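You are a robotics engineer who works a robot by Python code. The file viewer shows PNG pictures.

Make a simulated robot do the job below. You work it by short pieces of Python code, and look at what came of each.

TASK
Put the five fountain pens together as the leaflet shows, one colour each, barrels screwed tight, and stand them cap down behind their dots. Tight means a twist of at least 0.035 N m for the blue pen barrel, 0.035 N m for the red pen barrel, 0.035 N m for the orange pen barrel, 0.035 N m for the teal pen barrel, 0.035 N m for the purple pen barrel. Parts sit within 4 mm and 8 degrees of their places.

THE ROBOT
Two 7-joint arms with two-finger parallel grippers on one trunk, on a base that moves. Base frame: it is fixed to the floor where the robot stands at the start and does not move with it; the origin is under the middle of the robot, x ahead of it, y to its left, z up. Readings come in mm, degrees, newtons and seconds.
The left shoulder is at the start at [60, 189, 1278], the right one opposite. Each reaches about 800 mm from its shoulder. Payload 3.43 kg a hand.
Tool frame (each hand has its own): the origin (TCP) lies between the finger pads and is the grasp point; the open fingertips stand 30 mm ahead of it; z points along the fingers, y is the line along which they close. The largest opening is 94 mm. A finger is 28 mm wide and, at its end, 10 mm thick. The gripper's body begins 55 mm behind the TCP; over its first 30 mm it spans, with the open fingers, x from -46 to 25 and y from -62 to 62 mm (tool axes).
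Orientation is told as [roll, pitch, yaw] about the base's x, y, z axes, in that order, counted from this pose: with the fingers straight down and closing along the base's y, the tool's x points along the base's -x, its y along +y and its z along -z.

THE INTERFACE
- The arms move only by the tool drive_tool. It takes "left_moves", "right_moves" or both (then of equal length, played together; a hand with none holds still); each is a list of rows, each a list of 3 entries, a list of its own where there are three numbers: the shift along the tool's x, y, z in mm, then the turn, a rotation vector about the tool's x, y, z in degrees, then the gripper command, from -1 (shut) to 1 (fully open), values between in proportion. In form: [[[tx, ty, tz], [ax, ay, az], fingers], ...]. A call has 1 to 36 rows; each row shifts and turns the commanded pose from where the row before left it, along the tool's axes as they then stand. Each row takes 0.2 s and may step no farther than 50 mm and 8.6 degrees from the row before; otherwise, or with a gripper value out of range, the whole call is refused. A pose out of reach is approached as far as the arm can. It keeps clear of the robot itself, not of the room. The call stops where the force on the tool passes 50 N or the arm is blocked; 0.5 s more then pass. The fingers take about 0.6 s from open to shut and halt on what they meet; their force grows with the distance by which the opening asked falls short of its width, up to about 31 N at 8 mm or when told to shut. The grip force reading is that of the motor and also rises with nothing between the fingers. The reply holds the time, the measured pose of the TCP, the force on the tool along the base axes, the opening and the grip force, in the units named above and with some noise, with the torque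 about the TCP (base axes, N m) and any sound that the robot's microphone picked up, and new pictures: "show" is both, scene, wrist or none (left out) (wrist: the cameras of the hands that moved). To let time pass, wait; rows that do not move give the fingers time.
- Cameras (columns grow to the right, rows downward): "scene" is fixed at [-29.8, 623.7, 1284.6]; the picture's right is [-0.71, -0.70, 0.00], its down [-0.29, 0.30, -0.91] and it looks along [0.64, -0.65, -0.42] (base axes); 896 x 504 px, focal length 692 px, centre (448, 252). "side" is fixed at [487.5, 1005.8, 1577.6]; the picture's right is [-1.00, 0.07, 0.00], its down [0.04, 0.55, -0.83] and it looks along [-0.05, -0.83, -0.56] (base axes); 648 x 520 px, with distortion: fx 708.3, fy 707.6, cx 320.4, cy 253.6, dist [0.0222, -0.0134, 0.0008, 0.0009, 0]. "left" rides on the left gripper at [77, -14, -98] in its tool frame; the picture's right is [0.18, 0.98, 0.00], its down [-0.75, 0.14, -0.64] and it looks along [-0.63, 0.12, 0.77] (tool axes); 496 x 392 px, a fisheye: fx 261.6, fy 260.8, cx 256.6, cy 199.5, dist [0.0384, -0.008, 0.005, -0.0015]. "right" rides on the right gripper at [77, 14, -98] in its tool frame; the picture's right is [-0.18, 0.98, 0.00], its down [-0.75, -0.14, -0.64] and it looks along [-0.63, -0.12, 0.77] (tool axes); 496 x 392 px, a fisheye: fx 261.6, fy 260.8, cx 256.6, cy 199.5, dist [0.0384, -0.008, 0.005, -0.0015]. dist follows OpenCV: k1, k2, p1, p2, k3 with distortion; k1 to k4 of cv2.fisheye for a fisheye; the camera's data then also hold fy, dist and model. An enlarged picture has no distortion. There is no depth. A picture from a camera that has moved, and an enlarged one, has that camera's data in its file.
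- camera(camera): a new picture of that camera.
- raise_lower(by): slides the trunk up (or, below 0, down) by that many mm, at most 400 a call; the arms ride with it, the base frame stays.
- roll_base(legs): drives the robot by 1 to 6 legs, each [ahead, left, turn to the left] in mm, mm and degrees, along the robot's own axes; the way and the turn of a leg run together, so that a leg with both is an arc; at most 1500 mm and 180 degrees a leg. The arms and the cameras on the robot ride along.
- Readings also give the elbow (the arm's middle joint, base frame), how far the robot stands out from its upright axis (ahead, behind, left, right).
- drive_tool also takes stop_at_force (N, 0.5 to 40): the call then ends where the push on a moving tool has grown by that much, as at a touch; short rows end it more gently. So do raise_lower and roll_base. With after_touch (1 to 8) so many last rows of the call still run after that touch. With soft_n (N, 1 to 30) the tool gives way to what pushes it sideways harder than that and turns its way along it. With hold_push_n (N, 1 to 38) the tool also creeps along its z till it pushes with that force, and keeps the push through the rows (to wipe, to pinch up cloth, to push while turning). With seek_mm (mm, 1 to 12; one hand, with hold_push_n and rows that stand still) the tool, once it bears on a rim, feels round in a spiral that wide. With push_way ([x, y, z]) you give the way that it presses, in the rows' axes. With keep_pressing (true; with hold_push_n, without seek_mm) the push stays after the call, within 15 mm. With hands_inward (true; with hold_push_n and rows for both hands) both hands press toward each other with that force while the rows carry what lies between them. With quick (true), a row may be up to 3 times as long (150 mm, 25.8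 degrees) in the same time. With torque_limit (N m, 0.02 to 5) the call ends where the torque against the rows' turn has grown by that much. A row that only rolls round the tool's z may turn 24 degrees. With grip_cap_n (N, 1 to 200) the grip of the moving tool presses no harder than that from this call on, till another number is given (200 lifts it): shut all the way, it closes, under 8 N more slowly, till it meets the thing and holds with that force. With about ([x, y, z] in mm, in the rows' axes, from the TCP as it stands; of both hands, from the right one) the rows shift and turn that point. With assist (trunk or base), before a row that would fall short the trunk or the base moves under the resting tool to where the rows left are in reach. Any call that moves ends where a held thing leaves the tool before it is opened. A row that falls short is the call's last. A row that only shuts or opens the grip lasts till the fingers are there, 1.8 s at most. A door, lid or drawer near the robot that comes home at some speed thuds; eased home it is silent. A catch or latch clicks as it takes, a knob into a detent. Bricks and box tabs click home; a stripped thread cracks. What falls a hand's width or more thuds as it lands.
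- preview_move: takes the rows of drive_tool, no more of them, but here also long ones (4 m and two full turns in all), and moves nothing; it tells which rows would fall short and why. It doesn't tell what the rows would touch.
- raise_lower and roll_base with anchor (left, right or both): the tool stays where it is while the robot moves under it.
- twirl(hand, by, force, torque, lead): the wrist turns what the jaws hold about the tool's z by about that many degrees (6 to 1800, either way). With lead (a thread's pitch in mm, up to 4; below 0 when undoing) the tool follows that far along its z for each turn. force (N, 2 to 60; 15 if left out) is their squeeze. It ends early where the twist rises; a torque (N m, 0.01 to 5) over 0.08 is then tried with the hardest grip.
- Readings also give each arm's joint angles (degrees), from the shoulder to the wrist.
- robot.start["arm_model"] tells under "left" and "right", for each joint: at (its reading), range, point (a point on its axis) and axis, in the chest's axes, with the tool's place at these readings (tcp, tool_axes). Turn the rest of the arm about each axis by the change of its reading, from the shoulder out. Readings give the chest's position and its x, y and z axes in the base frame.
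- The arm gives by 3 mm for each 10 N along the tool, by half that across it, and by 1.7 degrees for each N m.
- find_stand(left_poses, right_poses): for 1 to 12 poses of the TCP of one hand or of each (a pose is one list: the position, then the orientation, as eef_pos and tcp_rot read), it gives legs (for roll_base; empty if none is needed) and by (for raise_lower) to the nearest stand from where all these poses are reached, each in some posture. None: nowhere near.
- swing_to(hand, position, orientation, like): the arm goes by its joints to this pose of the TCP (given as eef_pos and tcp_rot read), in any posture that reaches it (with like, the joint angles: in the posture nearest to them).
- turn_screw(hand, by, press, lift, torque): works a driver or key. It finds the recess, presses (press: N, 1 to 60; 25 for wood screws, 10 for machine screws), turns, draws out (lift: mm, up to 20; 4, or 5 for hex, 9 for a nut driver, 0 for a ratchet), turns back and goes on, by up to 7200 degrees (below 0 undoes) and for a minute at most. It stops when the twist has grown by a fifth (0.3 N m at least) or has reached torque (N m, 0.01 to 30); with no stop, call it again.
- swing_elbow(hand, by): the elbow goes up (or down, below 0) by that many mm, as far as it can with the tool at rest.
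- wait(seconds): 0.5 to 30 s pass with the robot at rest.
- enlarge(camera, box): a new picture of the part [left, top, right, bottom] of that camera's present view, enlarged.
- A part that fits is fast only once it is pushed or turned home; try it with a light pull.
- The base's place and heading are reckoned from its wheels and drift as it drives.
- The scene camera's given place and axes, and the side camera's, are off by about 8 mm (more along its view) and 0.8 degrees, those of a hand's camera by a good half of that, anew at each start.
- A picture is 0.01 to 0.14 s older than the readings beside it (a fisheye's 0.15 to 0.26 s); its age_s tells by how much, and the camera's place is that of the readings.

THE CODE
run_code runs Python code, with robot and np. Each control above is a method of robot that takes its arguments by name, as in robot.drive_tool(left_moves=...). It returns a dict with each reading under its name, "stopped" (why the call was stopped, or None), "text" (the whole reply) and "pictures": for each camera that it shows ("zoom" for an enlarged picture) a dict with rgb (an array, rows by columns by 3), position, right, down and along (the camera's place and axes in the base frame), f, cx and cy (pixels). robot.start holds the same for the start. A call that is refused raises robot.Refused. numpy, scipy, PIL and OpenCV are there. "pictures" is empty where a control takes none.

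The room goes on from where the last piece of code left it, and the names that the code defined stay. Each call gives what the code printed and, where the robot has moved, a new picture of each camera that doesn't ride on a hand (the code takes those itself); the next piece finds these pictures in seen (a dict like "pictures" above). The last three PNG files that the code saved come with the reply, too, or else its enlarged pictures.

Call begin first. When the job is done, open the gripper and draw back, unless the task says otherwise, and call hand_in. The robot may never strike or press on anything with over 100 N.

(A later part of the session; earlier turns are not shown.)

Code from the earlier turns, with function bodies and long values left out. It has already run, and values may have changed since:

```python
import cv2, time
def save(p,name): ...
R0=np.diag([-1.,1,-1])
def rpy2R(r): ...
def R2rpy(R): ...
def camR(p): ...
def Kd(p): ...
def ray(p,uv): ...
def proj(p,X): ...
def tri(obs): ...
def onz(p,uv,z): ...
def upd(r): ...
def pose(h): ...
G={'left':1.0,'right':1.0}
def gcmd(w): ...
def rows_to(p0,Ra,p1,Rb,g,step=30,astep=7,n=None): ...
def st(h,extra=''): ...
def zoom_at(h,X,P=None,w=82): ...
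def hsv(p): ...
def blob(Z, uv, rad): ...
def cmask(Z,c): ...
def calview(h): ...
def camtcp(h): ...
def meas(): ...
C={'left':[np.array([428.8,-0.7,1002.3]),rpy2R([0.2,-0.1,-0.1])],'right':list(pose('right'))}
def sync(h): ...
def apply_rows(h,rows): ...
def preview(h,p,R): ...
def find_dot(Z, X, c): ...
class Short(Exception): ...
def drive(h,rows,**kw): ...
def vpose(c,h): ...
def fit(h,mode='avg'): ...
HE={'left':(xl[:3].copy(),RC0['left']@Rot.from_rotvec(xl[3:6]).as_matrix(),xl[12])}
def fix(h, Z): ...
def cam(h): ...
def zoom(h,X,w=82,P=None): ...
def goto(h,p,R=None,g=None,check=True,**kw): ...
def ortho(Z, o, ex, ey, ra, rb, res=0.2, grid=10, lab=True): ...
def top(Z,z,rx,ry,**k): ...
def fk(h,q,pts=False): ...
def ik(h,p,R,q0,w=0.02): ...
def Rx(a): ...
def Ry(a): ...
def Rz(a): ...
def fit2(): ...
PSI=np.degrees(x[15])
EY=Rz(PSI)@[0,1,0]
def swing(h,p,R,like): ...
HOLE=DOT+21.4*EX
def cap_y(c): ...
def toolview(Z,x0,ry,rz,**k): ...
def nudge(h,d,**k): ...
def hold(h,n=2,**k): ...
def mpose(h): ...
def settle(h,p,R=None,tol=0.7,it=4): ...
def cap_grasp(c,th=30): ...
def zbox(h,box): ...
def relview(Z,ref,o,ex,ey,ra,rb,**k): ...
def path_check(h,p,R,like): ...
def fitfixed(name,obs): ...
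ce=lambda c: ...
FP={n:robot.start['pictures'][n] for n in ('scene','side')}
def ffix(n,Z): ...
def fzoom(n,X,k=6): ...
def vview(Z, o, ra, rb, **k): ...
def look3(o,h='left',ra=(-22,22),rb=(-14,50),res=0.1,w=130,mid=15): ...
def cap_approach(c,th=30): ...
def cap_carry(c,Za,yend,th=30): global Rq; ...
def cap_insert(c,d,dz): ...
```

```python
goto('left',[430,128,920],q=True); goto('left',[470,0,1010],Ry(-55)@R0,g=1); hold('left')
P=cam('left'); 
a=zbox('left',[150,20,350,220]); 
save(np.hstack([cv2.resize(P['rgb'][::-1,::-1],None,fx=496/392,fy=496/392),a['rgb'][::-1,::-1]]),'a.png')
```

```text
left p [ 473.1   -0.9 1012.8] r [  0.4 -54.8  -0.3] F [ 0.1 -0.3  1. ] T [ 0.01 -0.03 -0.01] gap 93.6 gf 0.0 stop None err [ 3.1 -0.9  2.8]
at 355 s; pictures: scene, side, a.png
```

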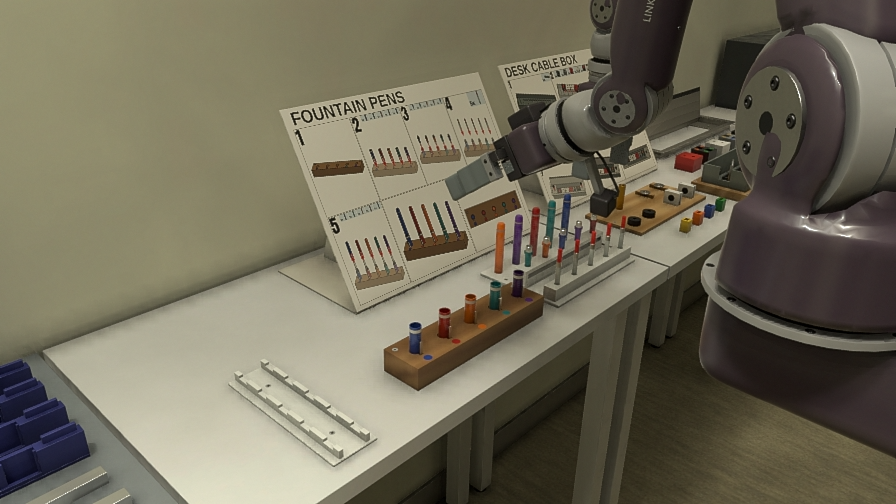

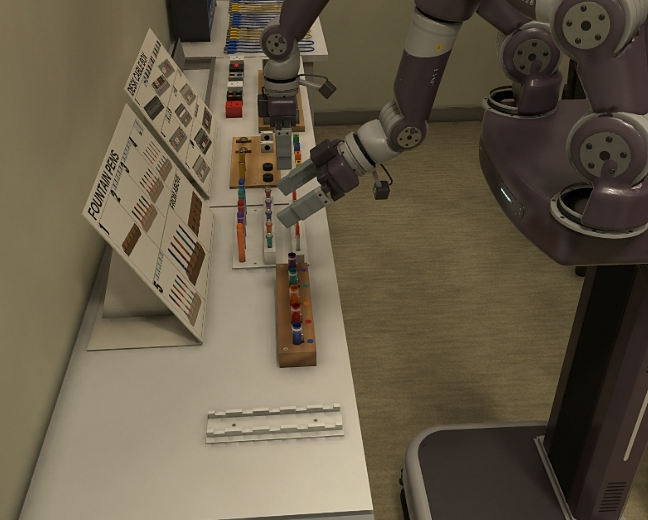

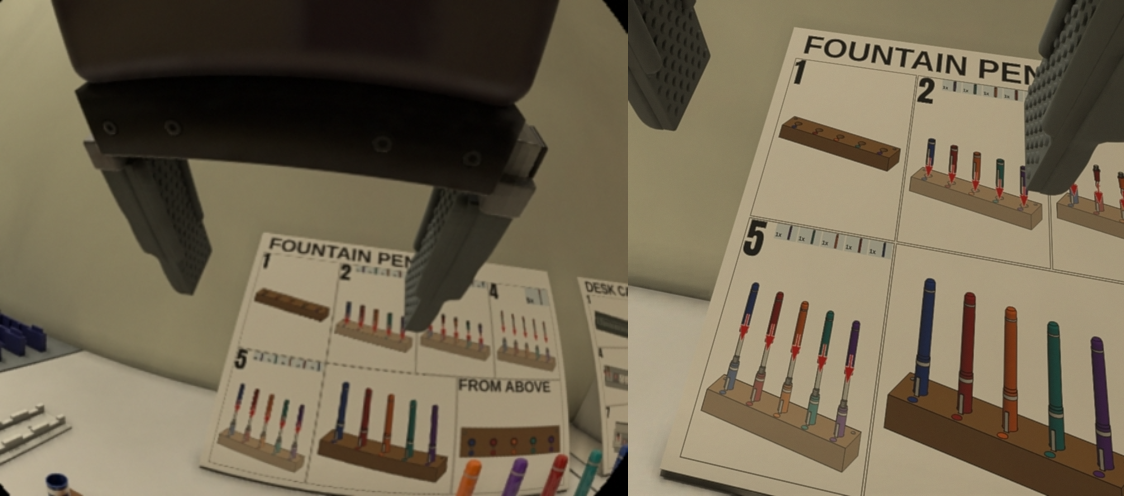

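```python
goto('left',[470,-90,1020],Ry(-55)@R0); hold('left')
P=cam('left'); save(P['rgb'][::-1,::-1].copy(),'a.png')
a=zbox('left',[190,90,275,175]); b=zbox('left',[260,95,345,180]); c=zbox('left',[255,30,340,115])
save(np.hstack([z['rgb'][::-1,::-1] for z in (b,a,c)]),'b.png')
```

```text
left p [ 470.4  -91.  1017.5] r [  0.4 -54.9  -0.3] F [-0.7  0.8 -0.1] T [-0.04 -0.02 -0.04] gap 93.6 gf 0.0 stop None err [ 0.4 -1.  -2.5]
at 357 s; pictures: scene, side, a.png, b.png
```

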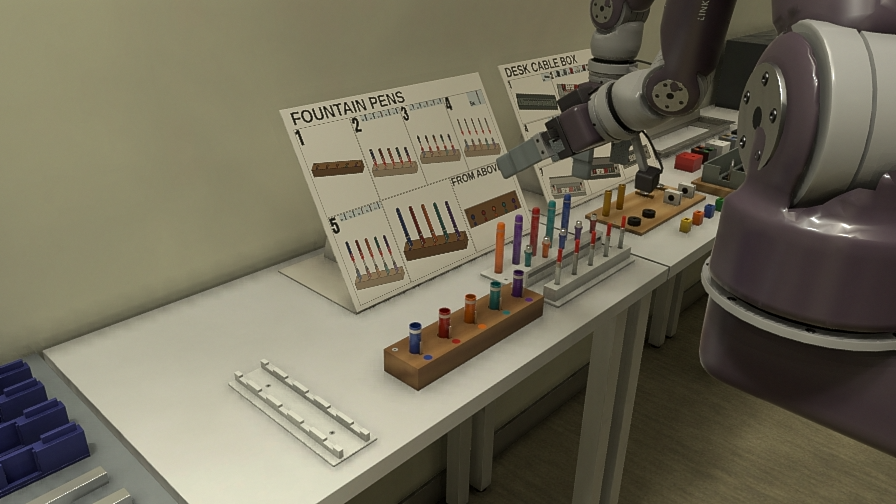

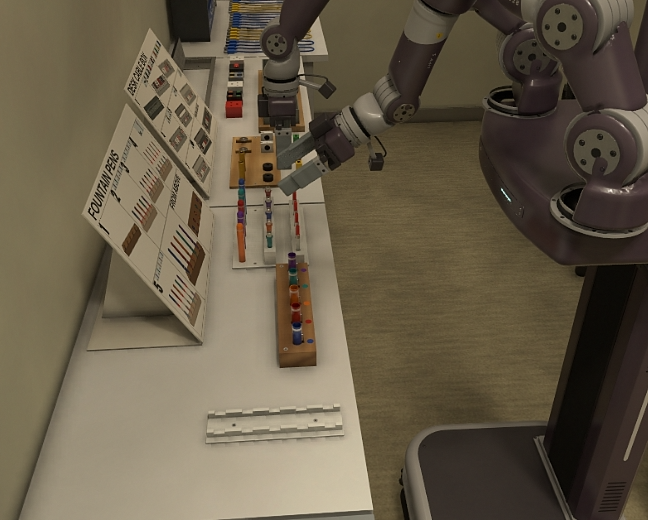

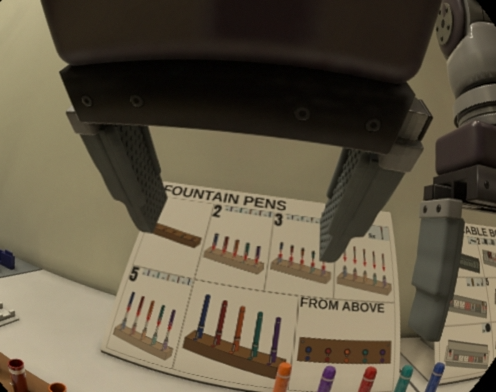

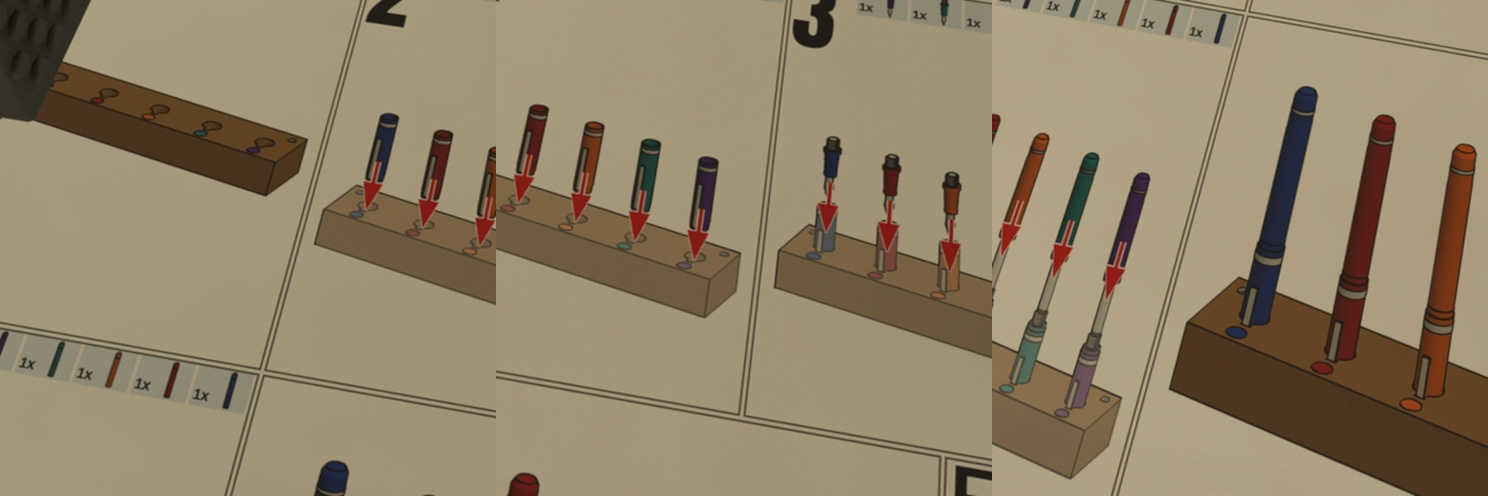

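```python
save(robot.enlarge(camera='scene',box=[400,85,550,170])['pictures']['zoom'],'c.png')
goto('left',[440,190,980],Ry(-55)@R0,q=True); goto('left',[440,190,980],R0,q=True); goto('left',[330,400,1020],R0,g=1)
V=[]
for pp in ([500,-200,930],[560,-200,930],[560,-300,930],[500,-300,930]):
    goto('right',pp,R0,q=True); hold('right'); V.append(zoom('right',[520,pp[1]+10,840],w=210))
save(np.vstack([np.hstack([v['rgb'] for v in V[:2]]),np.hstack([v['rgb'] for v in V[2:]])]),'a.png')
save(np.hstack([top(v,848,(440,620),(-370,-110),res=0.4,grid=10) for v in V]),'b.png')
```

```text
left p [ 327.6  398.7 1021.3] r [ 0.  -0.2  0.2] F [-0.1 -0.1  0.2] T [-0.02  0.01  0.01] gap 93.6 gf 0.1 stop None err [-2.4 -1.3  1.3]
at 371 s; pictures: scene, side, c.png, a.png, b.png
```

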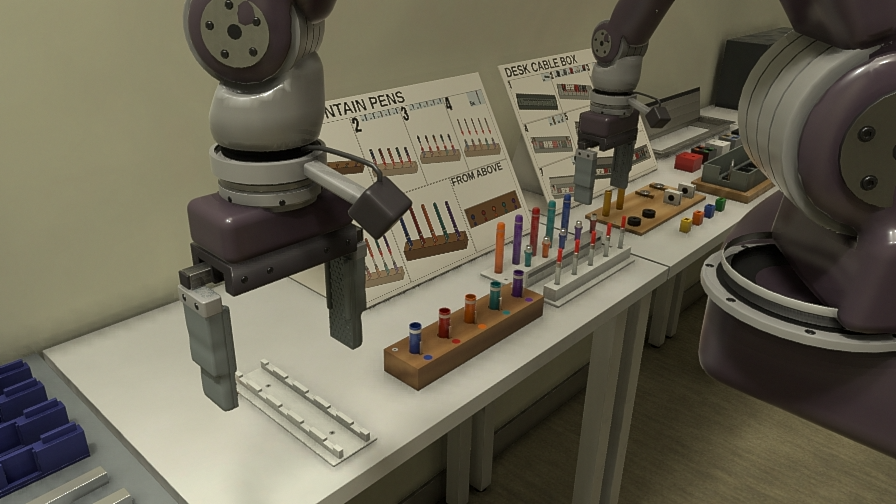

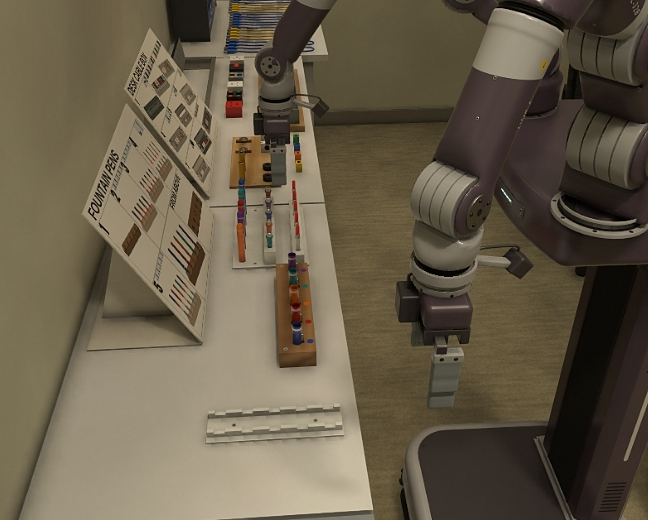

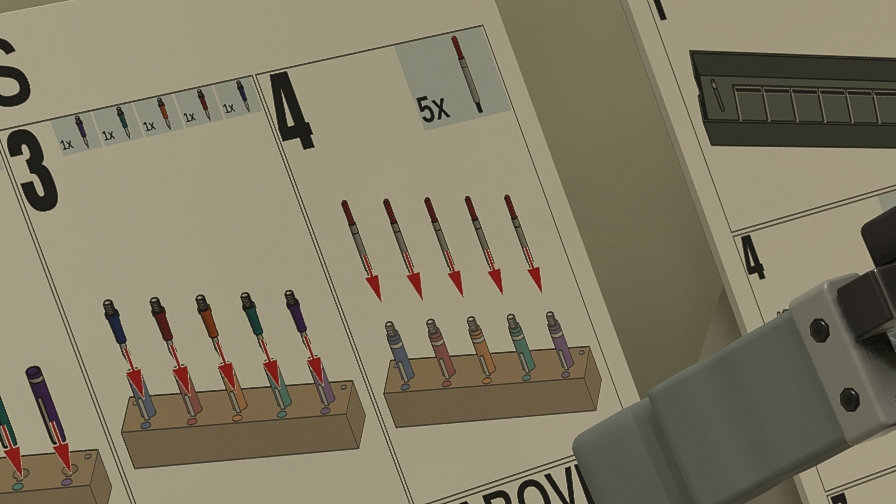

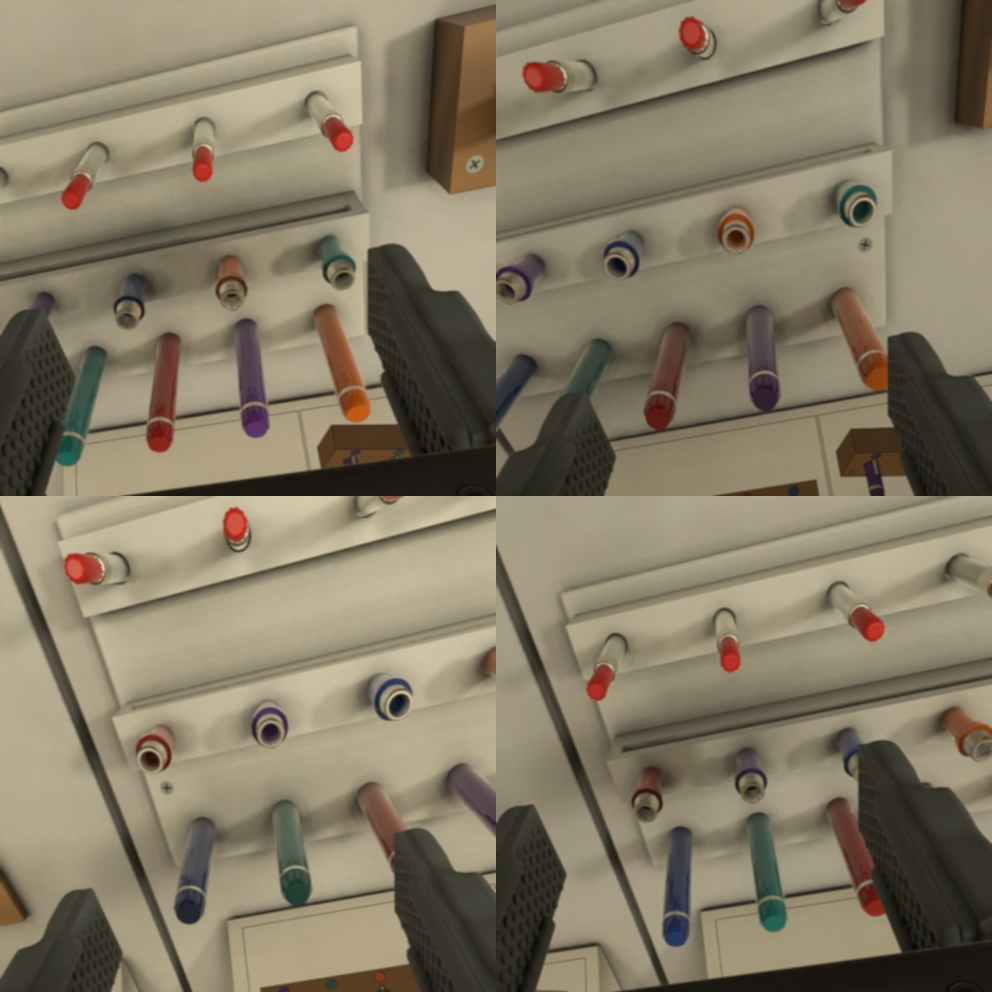

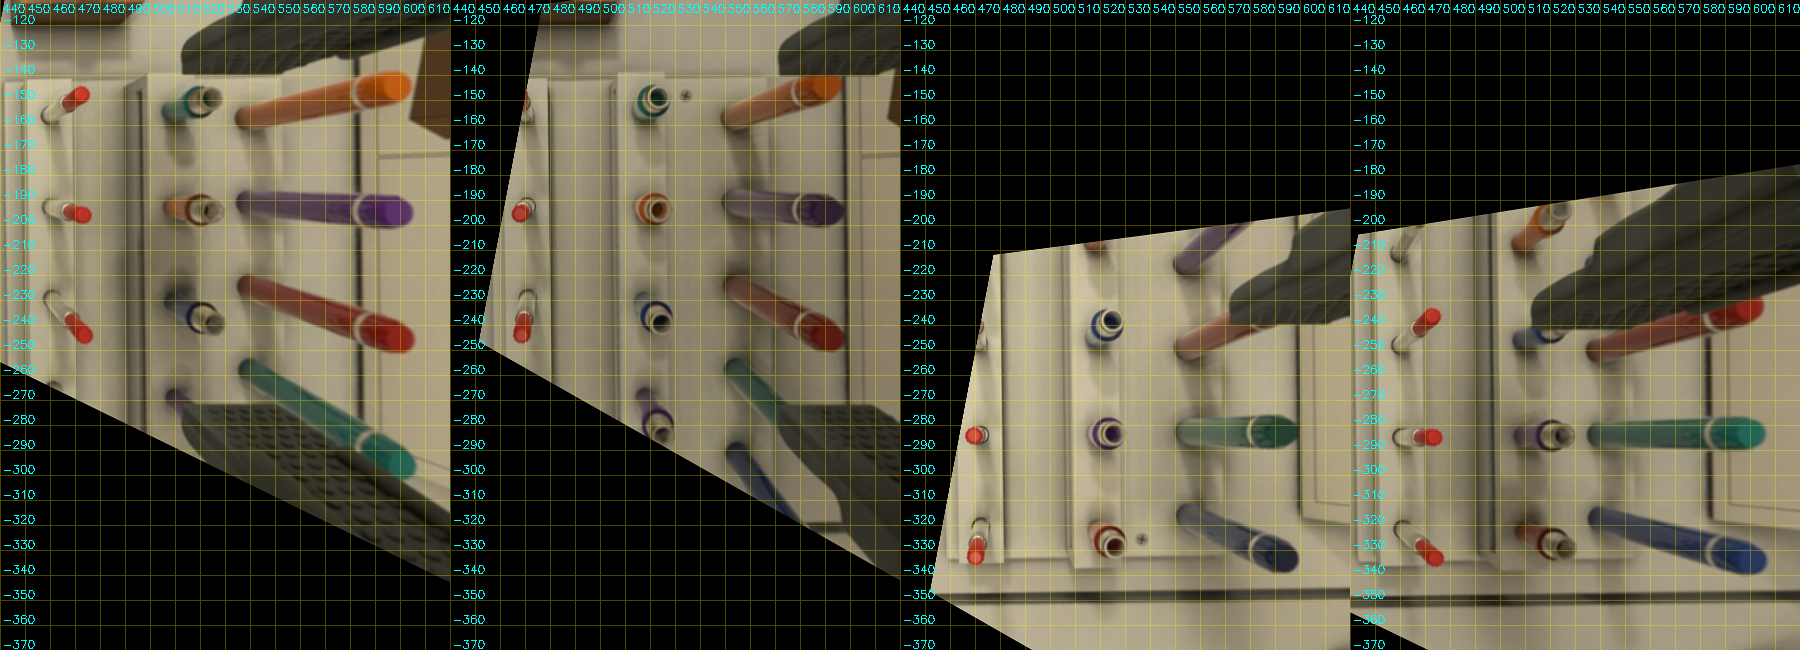

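```python
for n,o in [('s teal',[(0,(341,276)),(1,(364,210))]),('s or',[(0,(231,297)),(1,(241,237))]),('s blue',[(0,(128,317)),(1,(124,264)),(2,(397,206))]),('s pur',[(2,(270,236)),(3,(256,294))]),('s red',[(2,(151,263)),(3,(150,314))]),
 ('c1',[(0,(203,171)),(1,(196,33))]),('c2',[(0,(72,198)),(1,(42,77))]),('c3',[(2,(235,27)),(3,(234,165))]),('c4',[(2,(77,72)),(3,(101,193))]),
 ('b pur',[(0,(256,426)),(1,(270,398))]),('b red',[(0,(159,441)),(1,(162,417))]),('b teal',[(2,(297,394)),(3,(277,423))]),('b blue',[(2,(189,415)),(3,(180,438))])]:
    print(n,*tri([(V[k],uv) for k,uv in o]))
ims=[]
for o in ([522,-149,800],[470,-150,800],[578,-148,800]):
    o=np.array(o,float)
    for n in ('scene','side'):
        Z=fzoom(n,o+[0,0,35]); ims.append(vview(Z,o,(-15,15),(-20,85),res=0.125,grid=5)[0])
save(np.hstack(ims),'a.png')
```

```text
s teal [ 522.7 -149.6  847.6] [0.2, 0.2]
s or [ 522.77 -193.78  848.82] [0.57, 0.57]
s blue [ 524.06 -238.23  847.44] [0.42, 0.44, 0.24]
s pur [ 525.54 -283.66  845.14] [0.33, 0.33]
s red [ 526.33 -329.07  844.86] [0.29, 0.29]
c1 [ 468.85 -194.37  862.69] [0.22, 0.22]
c2 [ 469.47 -238.84  860.79] [0.28, 0.28]
c3 [ 469.86 -284.41  859.82] [0.47, 0.47]
c4 [ 470.53 -329.61  858.33] [0.33, 0.33]
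b pur [ 579.71 -193.06  866.25] [0.25, 0.25]
b red [ 579.55 -238.25  866.97] [0.08, 0.08]
b teal [ 580.52 -282.86  865.47] [0.55, 0.55]
b blue [ 583.11 -328.64  863.23] [0.26, 0.26]
at 371 s; pictures: a.png
```

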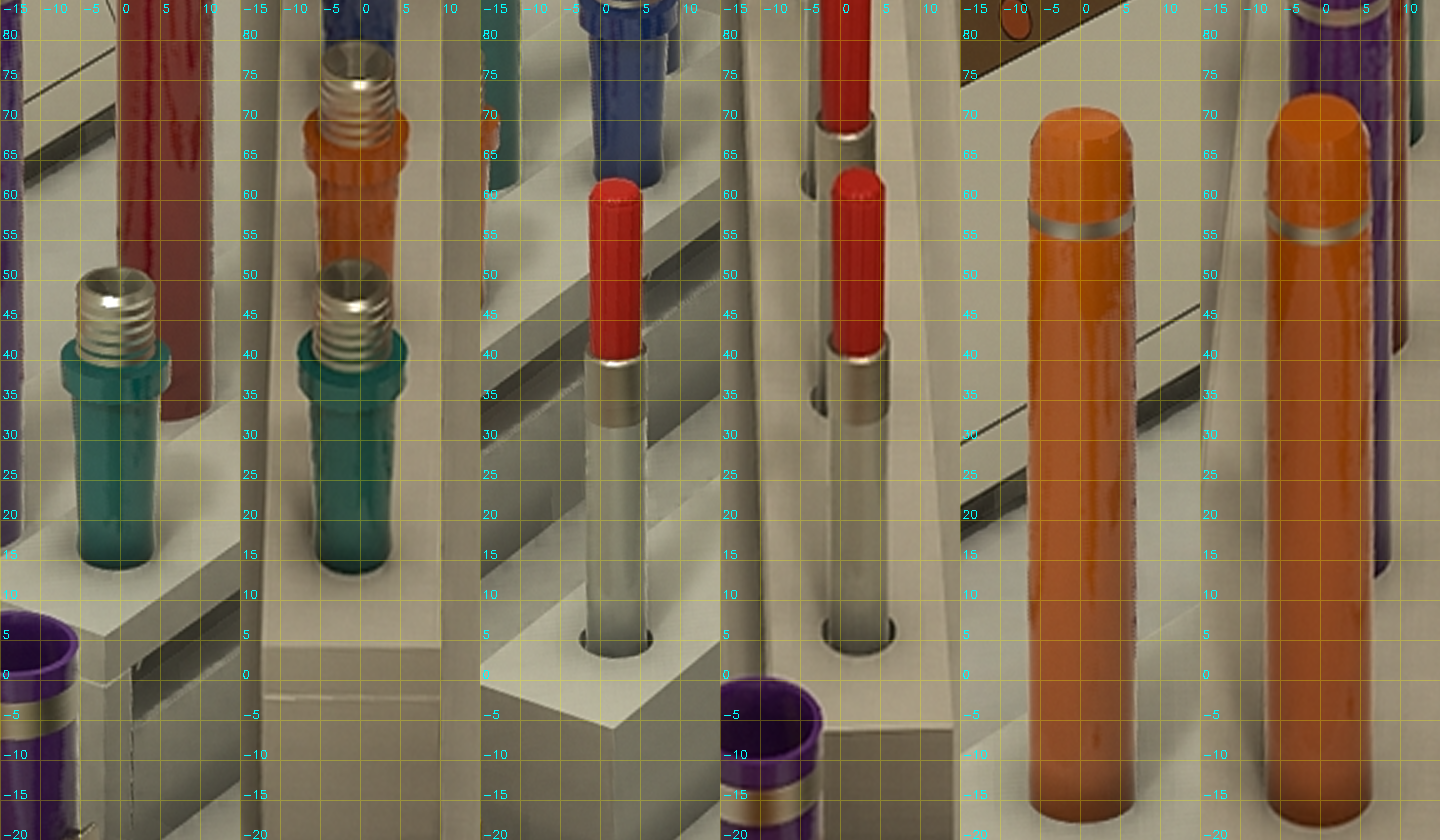

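```python
goto('left',[300,470,1100],R0,q=True)
RD=Rz(PSI)@R0
SECN=['teal','orange','blue','purple','red']; BARN=['orange','purple','red','teal','blue']
SEC={c:np.array([522.7,-149.0,849.5])-45*k*EY for k,c in enumerate(SECN)}
CONV=[np.array([468.3,-149.7,861.0])-45*k*EY for k in range(5)]
BAR={c:np.array([578.3,-148.3,869.5])-45*k*EY for k,c in enumerate(BARN)}
print(SEC,CONV,BAR)
def lookv(o,h='right',ra=(-18,18),rb=(-25,20),res=0.1,w=110,mid=0,cams=('side','scene'),name='a.png'):
    ims=[];o=np.array(o,float); txt=''
    for n in list(cams)+[h]:
        Z=fzoom(n,o+[0,0,mid]) if n in FP else zoom(n,o+[0,0,mid],w=w)
        im,ex=vview(Z,o,ra,rb,res=res,grid=5); ims.append(im); txt+=' %s right=%s'%(n,ex[:2])
    print(txt,'TCP-o',Z['tp']-o); save(np.hstack(ims),name); return Z
o=SEC['teal']
goto('right',[o[0],o[1],930],RD,g=gcmd(24),q=True); goto('right',o+[0,0,36],step=12,q=True); settle('right',o+[0,0,36],RD)
Z=lookv(o)
save(np.hstack([toolview(Z,14,(-30,30),(-5,45),res=0.12,grid=5),top(Z,849.5,(o[0]-25,o[0]+25),(o[1]-25,o[1]+25),res=0.12,grid=5)]),'b.png')
```

```text
{'teal': array([ 522.7, -149. ,  849.5]), 'orange': array([ 523.31, -194.  ,  849.5 ]), 'blue': array([ 523.92, -238.99,  849.5 ]), 'purple': array([ 524.53, -283.99,  849.5 ]), 'red': array([ 525.14, -328.98,  849.5 ])} [array([ 468.3, -149.7,  861. ]), array([ 468.91, -194.7 ,  861.  ]), array([ 469.52, -239.69,  861.  ]), array([ 470.13, -284.69,  861.  ]), array([ 470.74, -329.68,  861.  ])] {'orange': array([ 578.3, -148.3,  869.5]), 'purple': array([ 578.91, -193.3 ,  869.5 ]), 'red': array([ 579.52, -238.29,  869.5 ]), 'teal': array([ 580.13, -283.29,  869.5 ]), 'blue': array([ 580.74, -328.28,  869.5 ])}
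settled [ 522.88 -148.46  885.57] err [-0.18 -0.54 -0.07] [0.16 0.   0.14]
 side right=[-1.   -0.02] scene right=[-0.81 -0.59] right right=[-0.19 -0.98] TCP-o [ 0.18  0.54 36.07]
at 377 s; pictures: scene, side, a.png, b.png
```

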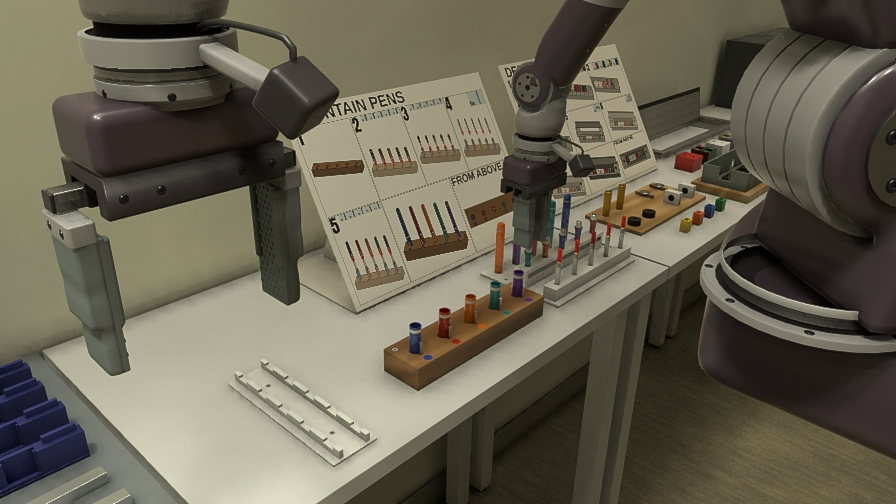

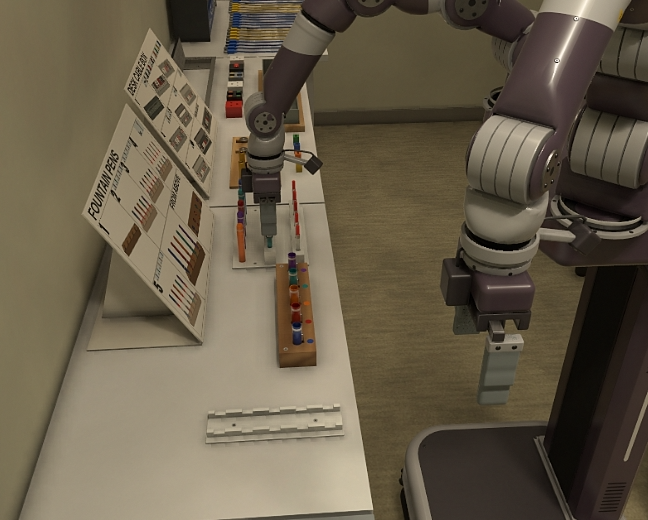

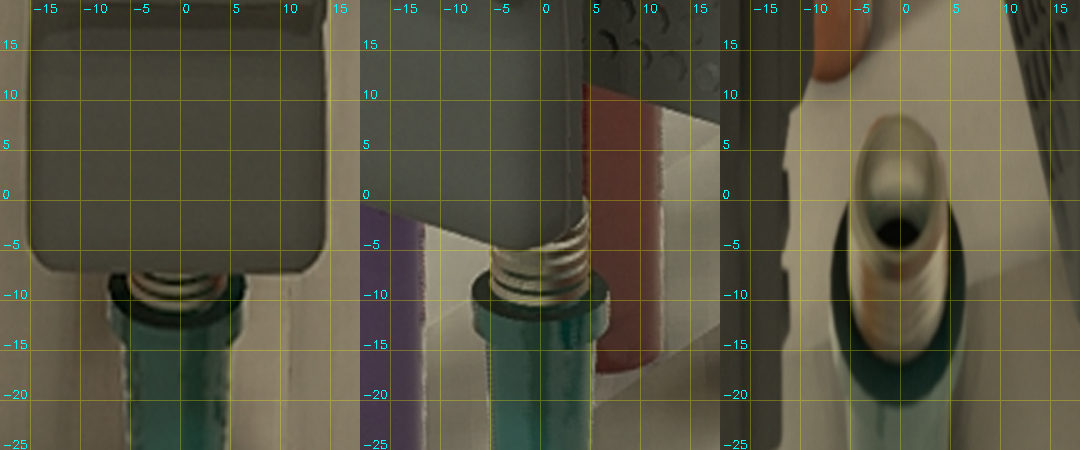

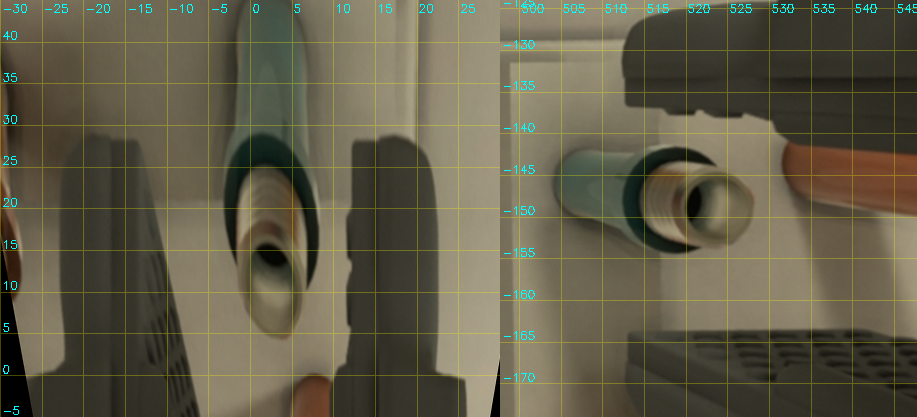

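```python
HE['right']=(HE['right'][0]+[0.48,0.4,0.24],HE['right'][1],1.0)
nudge('right',[0,0,-13.3],step=2.5,stop_at_force=4); hold('right')
G['right']=-1; hold('right',1,grip_cap_n=18); hold('right',3); st('right')
lookv(o,name='b.png')
r=nudge('right',[0,0,10],step=2,stop_at_force=5)
if not r['stopped']: r=nudge('right',[0,0,40],step=5,stop_at_force=5)
hold('right')
Z=lookv(o+[0,0,50],rb=(-70,5),w=140,mid=-25,res=0.12)
```

```text
right p [ 523.  -148.9  871.4] r [-0.3  0.   0.6] F [-0.4  0.6 -0.3] T [ 0.01 -0.02  0.  ] gap 24.3 gf 0.1 stop None err [-0.02  0.86 -1.43]
right p [ 523.7 -149.6  872.6] r [-0.2  0.1  0.6] F [0.9 2.1 1.6] T [ 0.11 -0.04 -0.03] gap 8.8 gf 19.7 stop None 
 side right=[-1.   -0.02] scene right=[-0.81 -0.59] right right=[-0.2  -0.98] TCP-o [ 0.97  0.32 22.92]
right p [ 522.  -149.7  879.7] r [-0.3  0.1  0.6] F [-0.3 -0.6  0.6] T [-0.03 -0.01  0.02] gap 8.8 gf 19.1 stop None err [-1.02  0.06 -3.13]
right p [ 523.3 -148.8  921.9] r [-0.3  0.1  0.6] F [-0.2 -0.7 -0.8] T [0.   0.   0.01] gap 8.8 gf 19.9 stop None err [ 0.28  0.96 -0.93]
 side right=[-1.   -0.02] scene right=[-0.81 -0.59] right right=[-0.2  -0.98] TCP-o [ 1.01  0.19 22.09]
at 385 s; pictures: scene, side, b.png, a.png
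```

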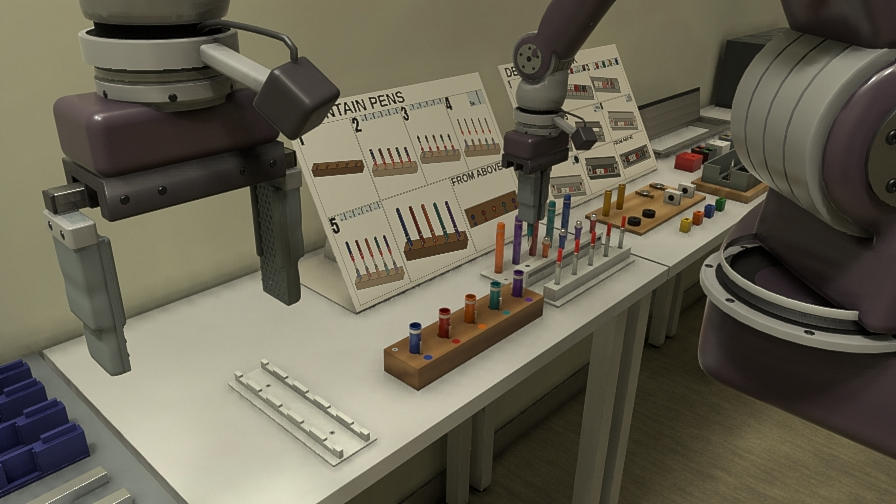

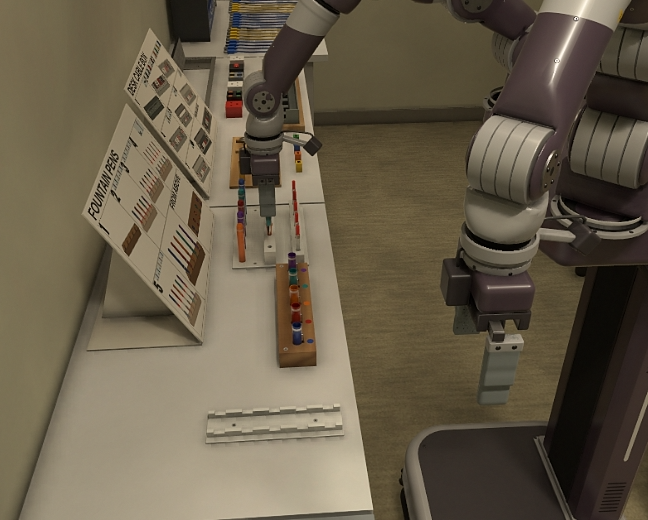

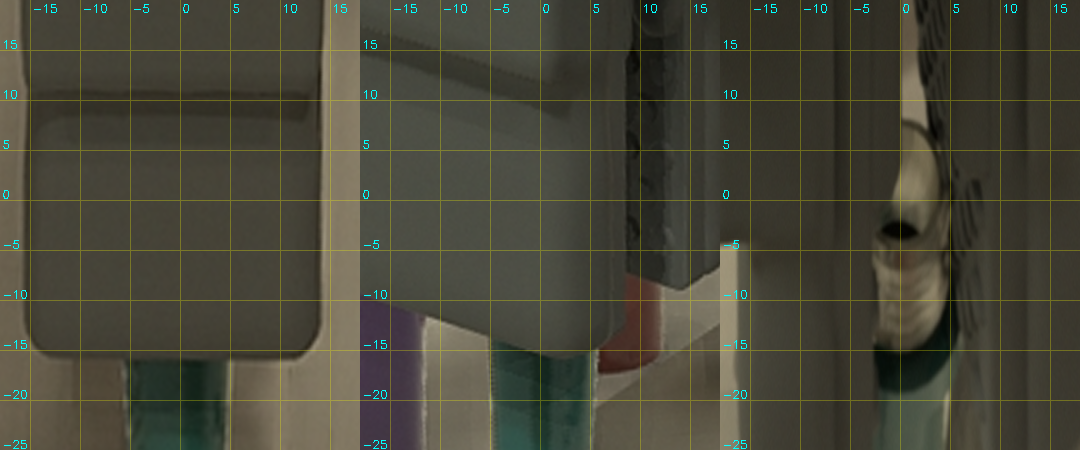

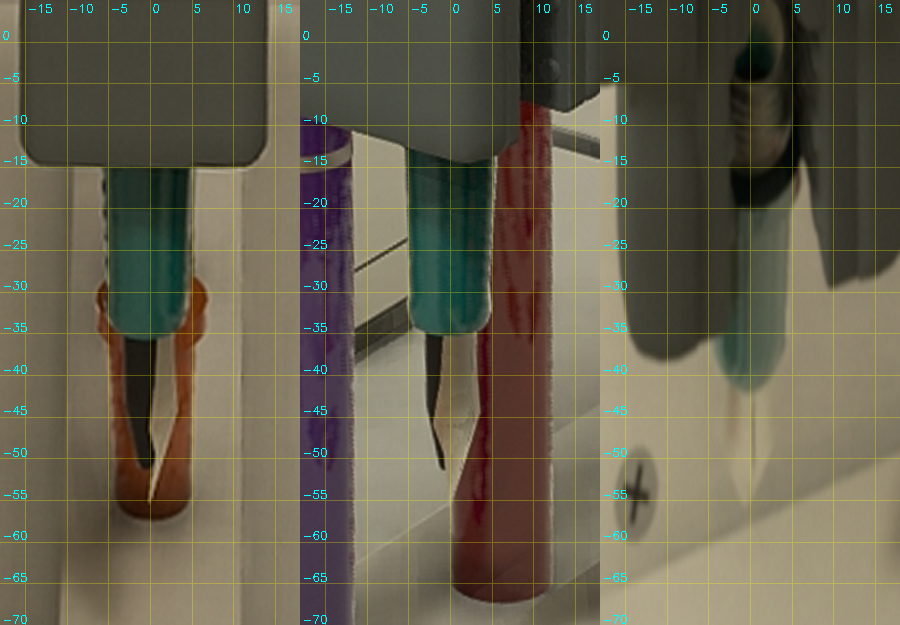

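```python
CT=HOLE+[0,0,36]
def carry(h,p,zsafe,R=None):
    c=C[h][0]
    if c[2]<zsafe-2: goto(h,[c[0],c[1],zsafe],q=True)
    goto(h,[p[0],p[1],zsafe],R,q=True); goto(h,p,R,step=15,q=True)
o=CT[3]
carry('right',o+[0.4,0,85],970,RD); settle('right',o+[0.4,0,85],RD)
nudge('right',[0,0,-24],step=3,stop_at_force=3); hold('right')
Z=lookv(o,rb=(-15,35),mid=5)
```

```text
settled [481.39 -22.79 933.65] err [-0.03  1.2  -0.62] [-0.06  0.15 -0.14]
right p [481.  -22.2 906.9] r [ 0.  -0.2  0.9] F [ 0.5  0.2 -0.8] T [-0.01 -0.01 -0.01] gap 8.8 gf 19.8 stop None err [-1.34 -0.86 -2.81]
 side right=[-1.    0.01] scene right=[-0.78 -0.63] right right=[-0.18 -0.98] TCP-o [ 0.22 -0.3  59.35]
at 393 s; pictures: scene, side, a.png
```

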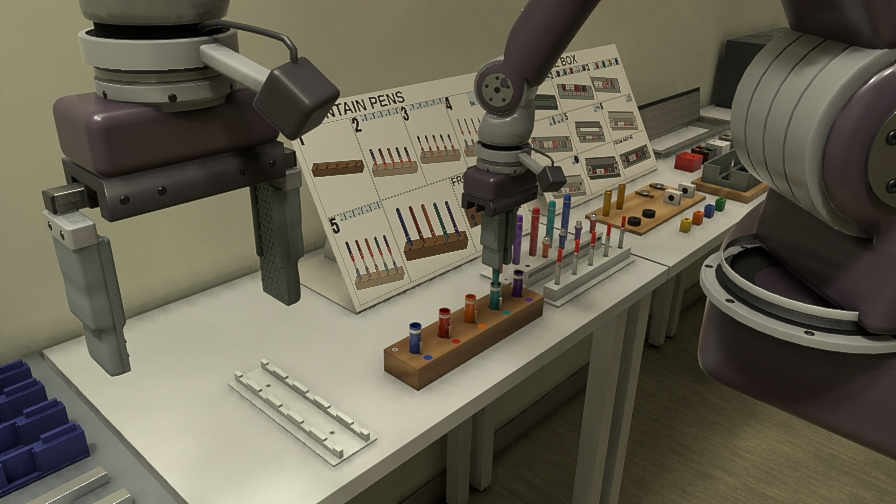

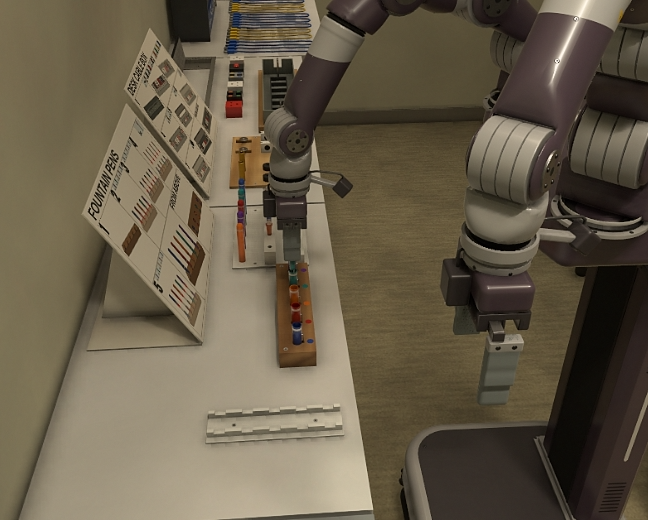

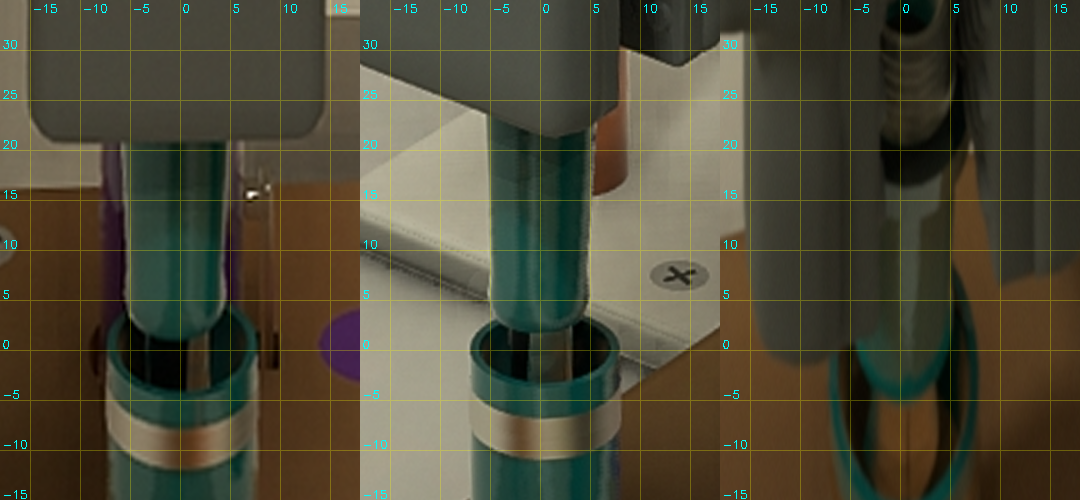

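```python
def extra(r):
    keys=('clock','left_','right_','trunk','robot x','stands','chest','left joints','right joints')
    t=[l for l in r['text'].split('\n') if l and not l.startswith(keys)]
    if t: print('  >>',t)
nudge('right',[-0.5,0,0],q=True)
r=nudge('right',[0,0,-28],step=1.5,stop_at_force=5); extra(r); r=hold('right',3); st('right'); extra(r)
Z=lookv(o,rb=(-15,25),mid=0)
```

```text
right p [482.  -21.6 881.7] r [ 0.  -0.2  0.9] F [0.4 0.1 4.9] T [-0.03  0.05  0.01] gap 8.8 gf 20.1 stop None err [ 0.16 -0.26 -0.01]
  >> ['heard: snap']
right p [482.3 -21.5 881.7] r [ 0.  -0.2  0.9] F [-0.6  0.5  4.4] T [ 0.02  0.06 -0.01] gap 8.8 gf 19.6 stop None 
 side right=[-1.    0.01] scene right=[-0.78 -0.63] right right=[-0.2  -0.98] TCP-o [ 0.77  1.11 34.06]
at 399 s; pictures: scene, side, a.png
```

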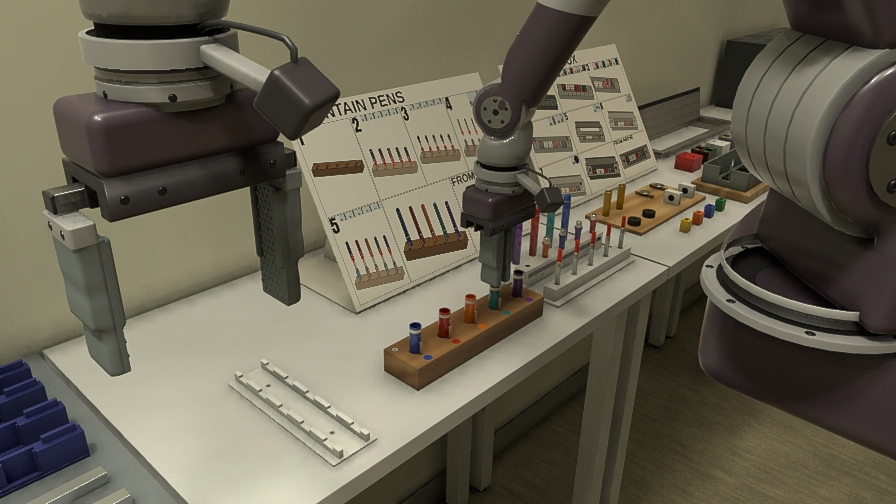

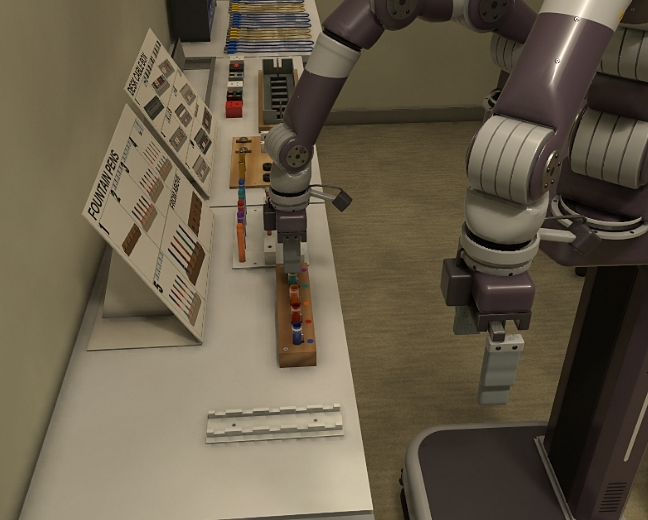

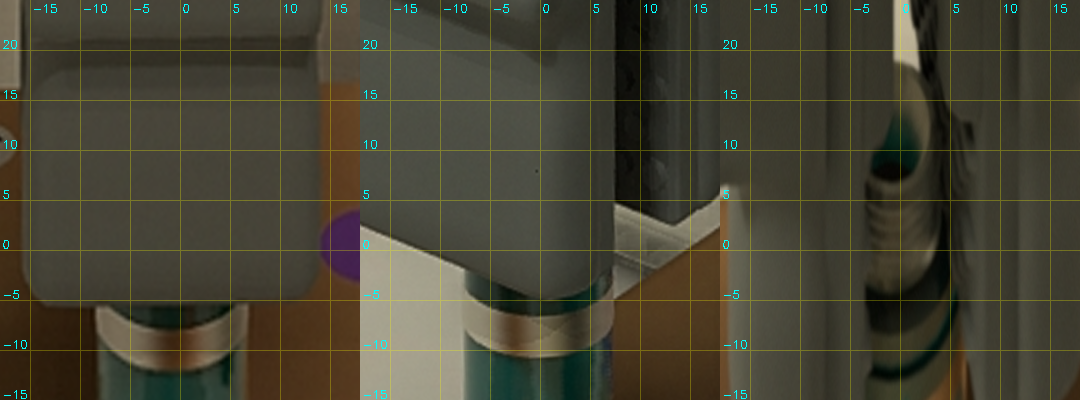

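```python
r=nudge('right',[0,0,-1.5],step=0.5); extra(r); hold('right',3); st('right')
r=nudge('right',[0,0,7],step=1.5,stop_at_force=15); extra(r); hold('right',3); st('right')
lookv(o,rb=(-15,25),mid=0,name='b.png')
r=nudge('right',[0,0,-5],step=1,stop_at_force=4); extra(r); hold('right',3); st('right')
G['right']=gcmd(24); hold('right',1); hold('right',2); nudge('right',[0,0,30],step=10,q=True); hold('right')
Z=lookv(o,rb=(-15,25),mid=0)
```

```text
right p [482.3 -21.7 883.2] r [ 0.  -0.4  0.9] F [0.  0.6 8.6] T [ 0.01 -0.01 -0.02] gap 8.8 gf 19.7 stop None err [ 0.46 -0.36  2.99]
right p [482.6 -21.8 883.2] r [ 0.1 -0.4  0.9] F [-0.4  0.5  9.1] T [-0.02  0.04 -0.01] gap 8.8 gf 19.6 stop None 
right p [481.5 -20.5 883.4] r [ 0.  -0.3  0.9] F [-0.2  0.3 -0.2] T [0.01 0.01 0.01] gap 8.8 gf 19.5 stop None err [-0.34  0.84 -3.81]
right p [481.5 -20.6 883.3] r [ 0.  -0.2  0.9] F [-0.3 -0.2 -0.6] T [-0.03  0.02 -0.01] gap 8.8 gf 19.6 stop None 
 side right=[-1.    0.01] scene right=[-0.78 -0.63] right right=[-0.2  -0.98] TCP-o [-0.22  1.54 36.07]
right p [481.5 -21.9 882.6] r [ 0.1 -0.3  0.9] F [ 0.9 -0.1  2.1] T [-0.02  0.03  0.03] gap 8.8 gf 19.6 stop None err [-0.34 -0.56  0.39]
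right p [481.6 -21.7 882.6] r [ 0.  -0.2  0.9] F [0.5 1.2 2.9] T [ 0.01  0.02 -0.02] gap 8.8 gf 19.9 stop None 
 side right=[-1.    0.01] scene right=[-0.78 -0.63] right right=[-0.2  -0.98] TCP-o [ 0.72  1.18 61.51]
at 407 s; pictures: scene, side, b.png, a.png
```

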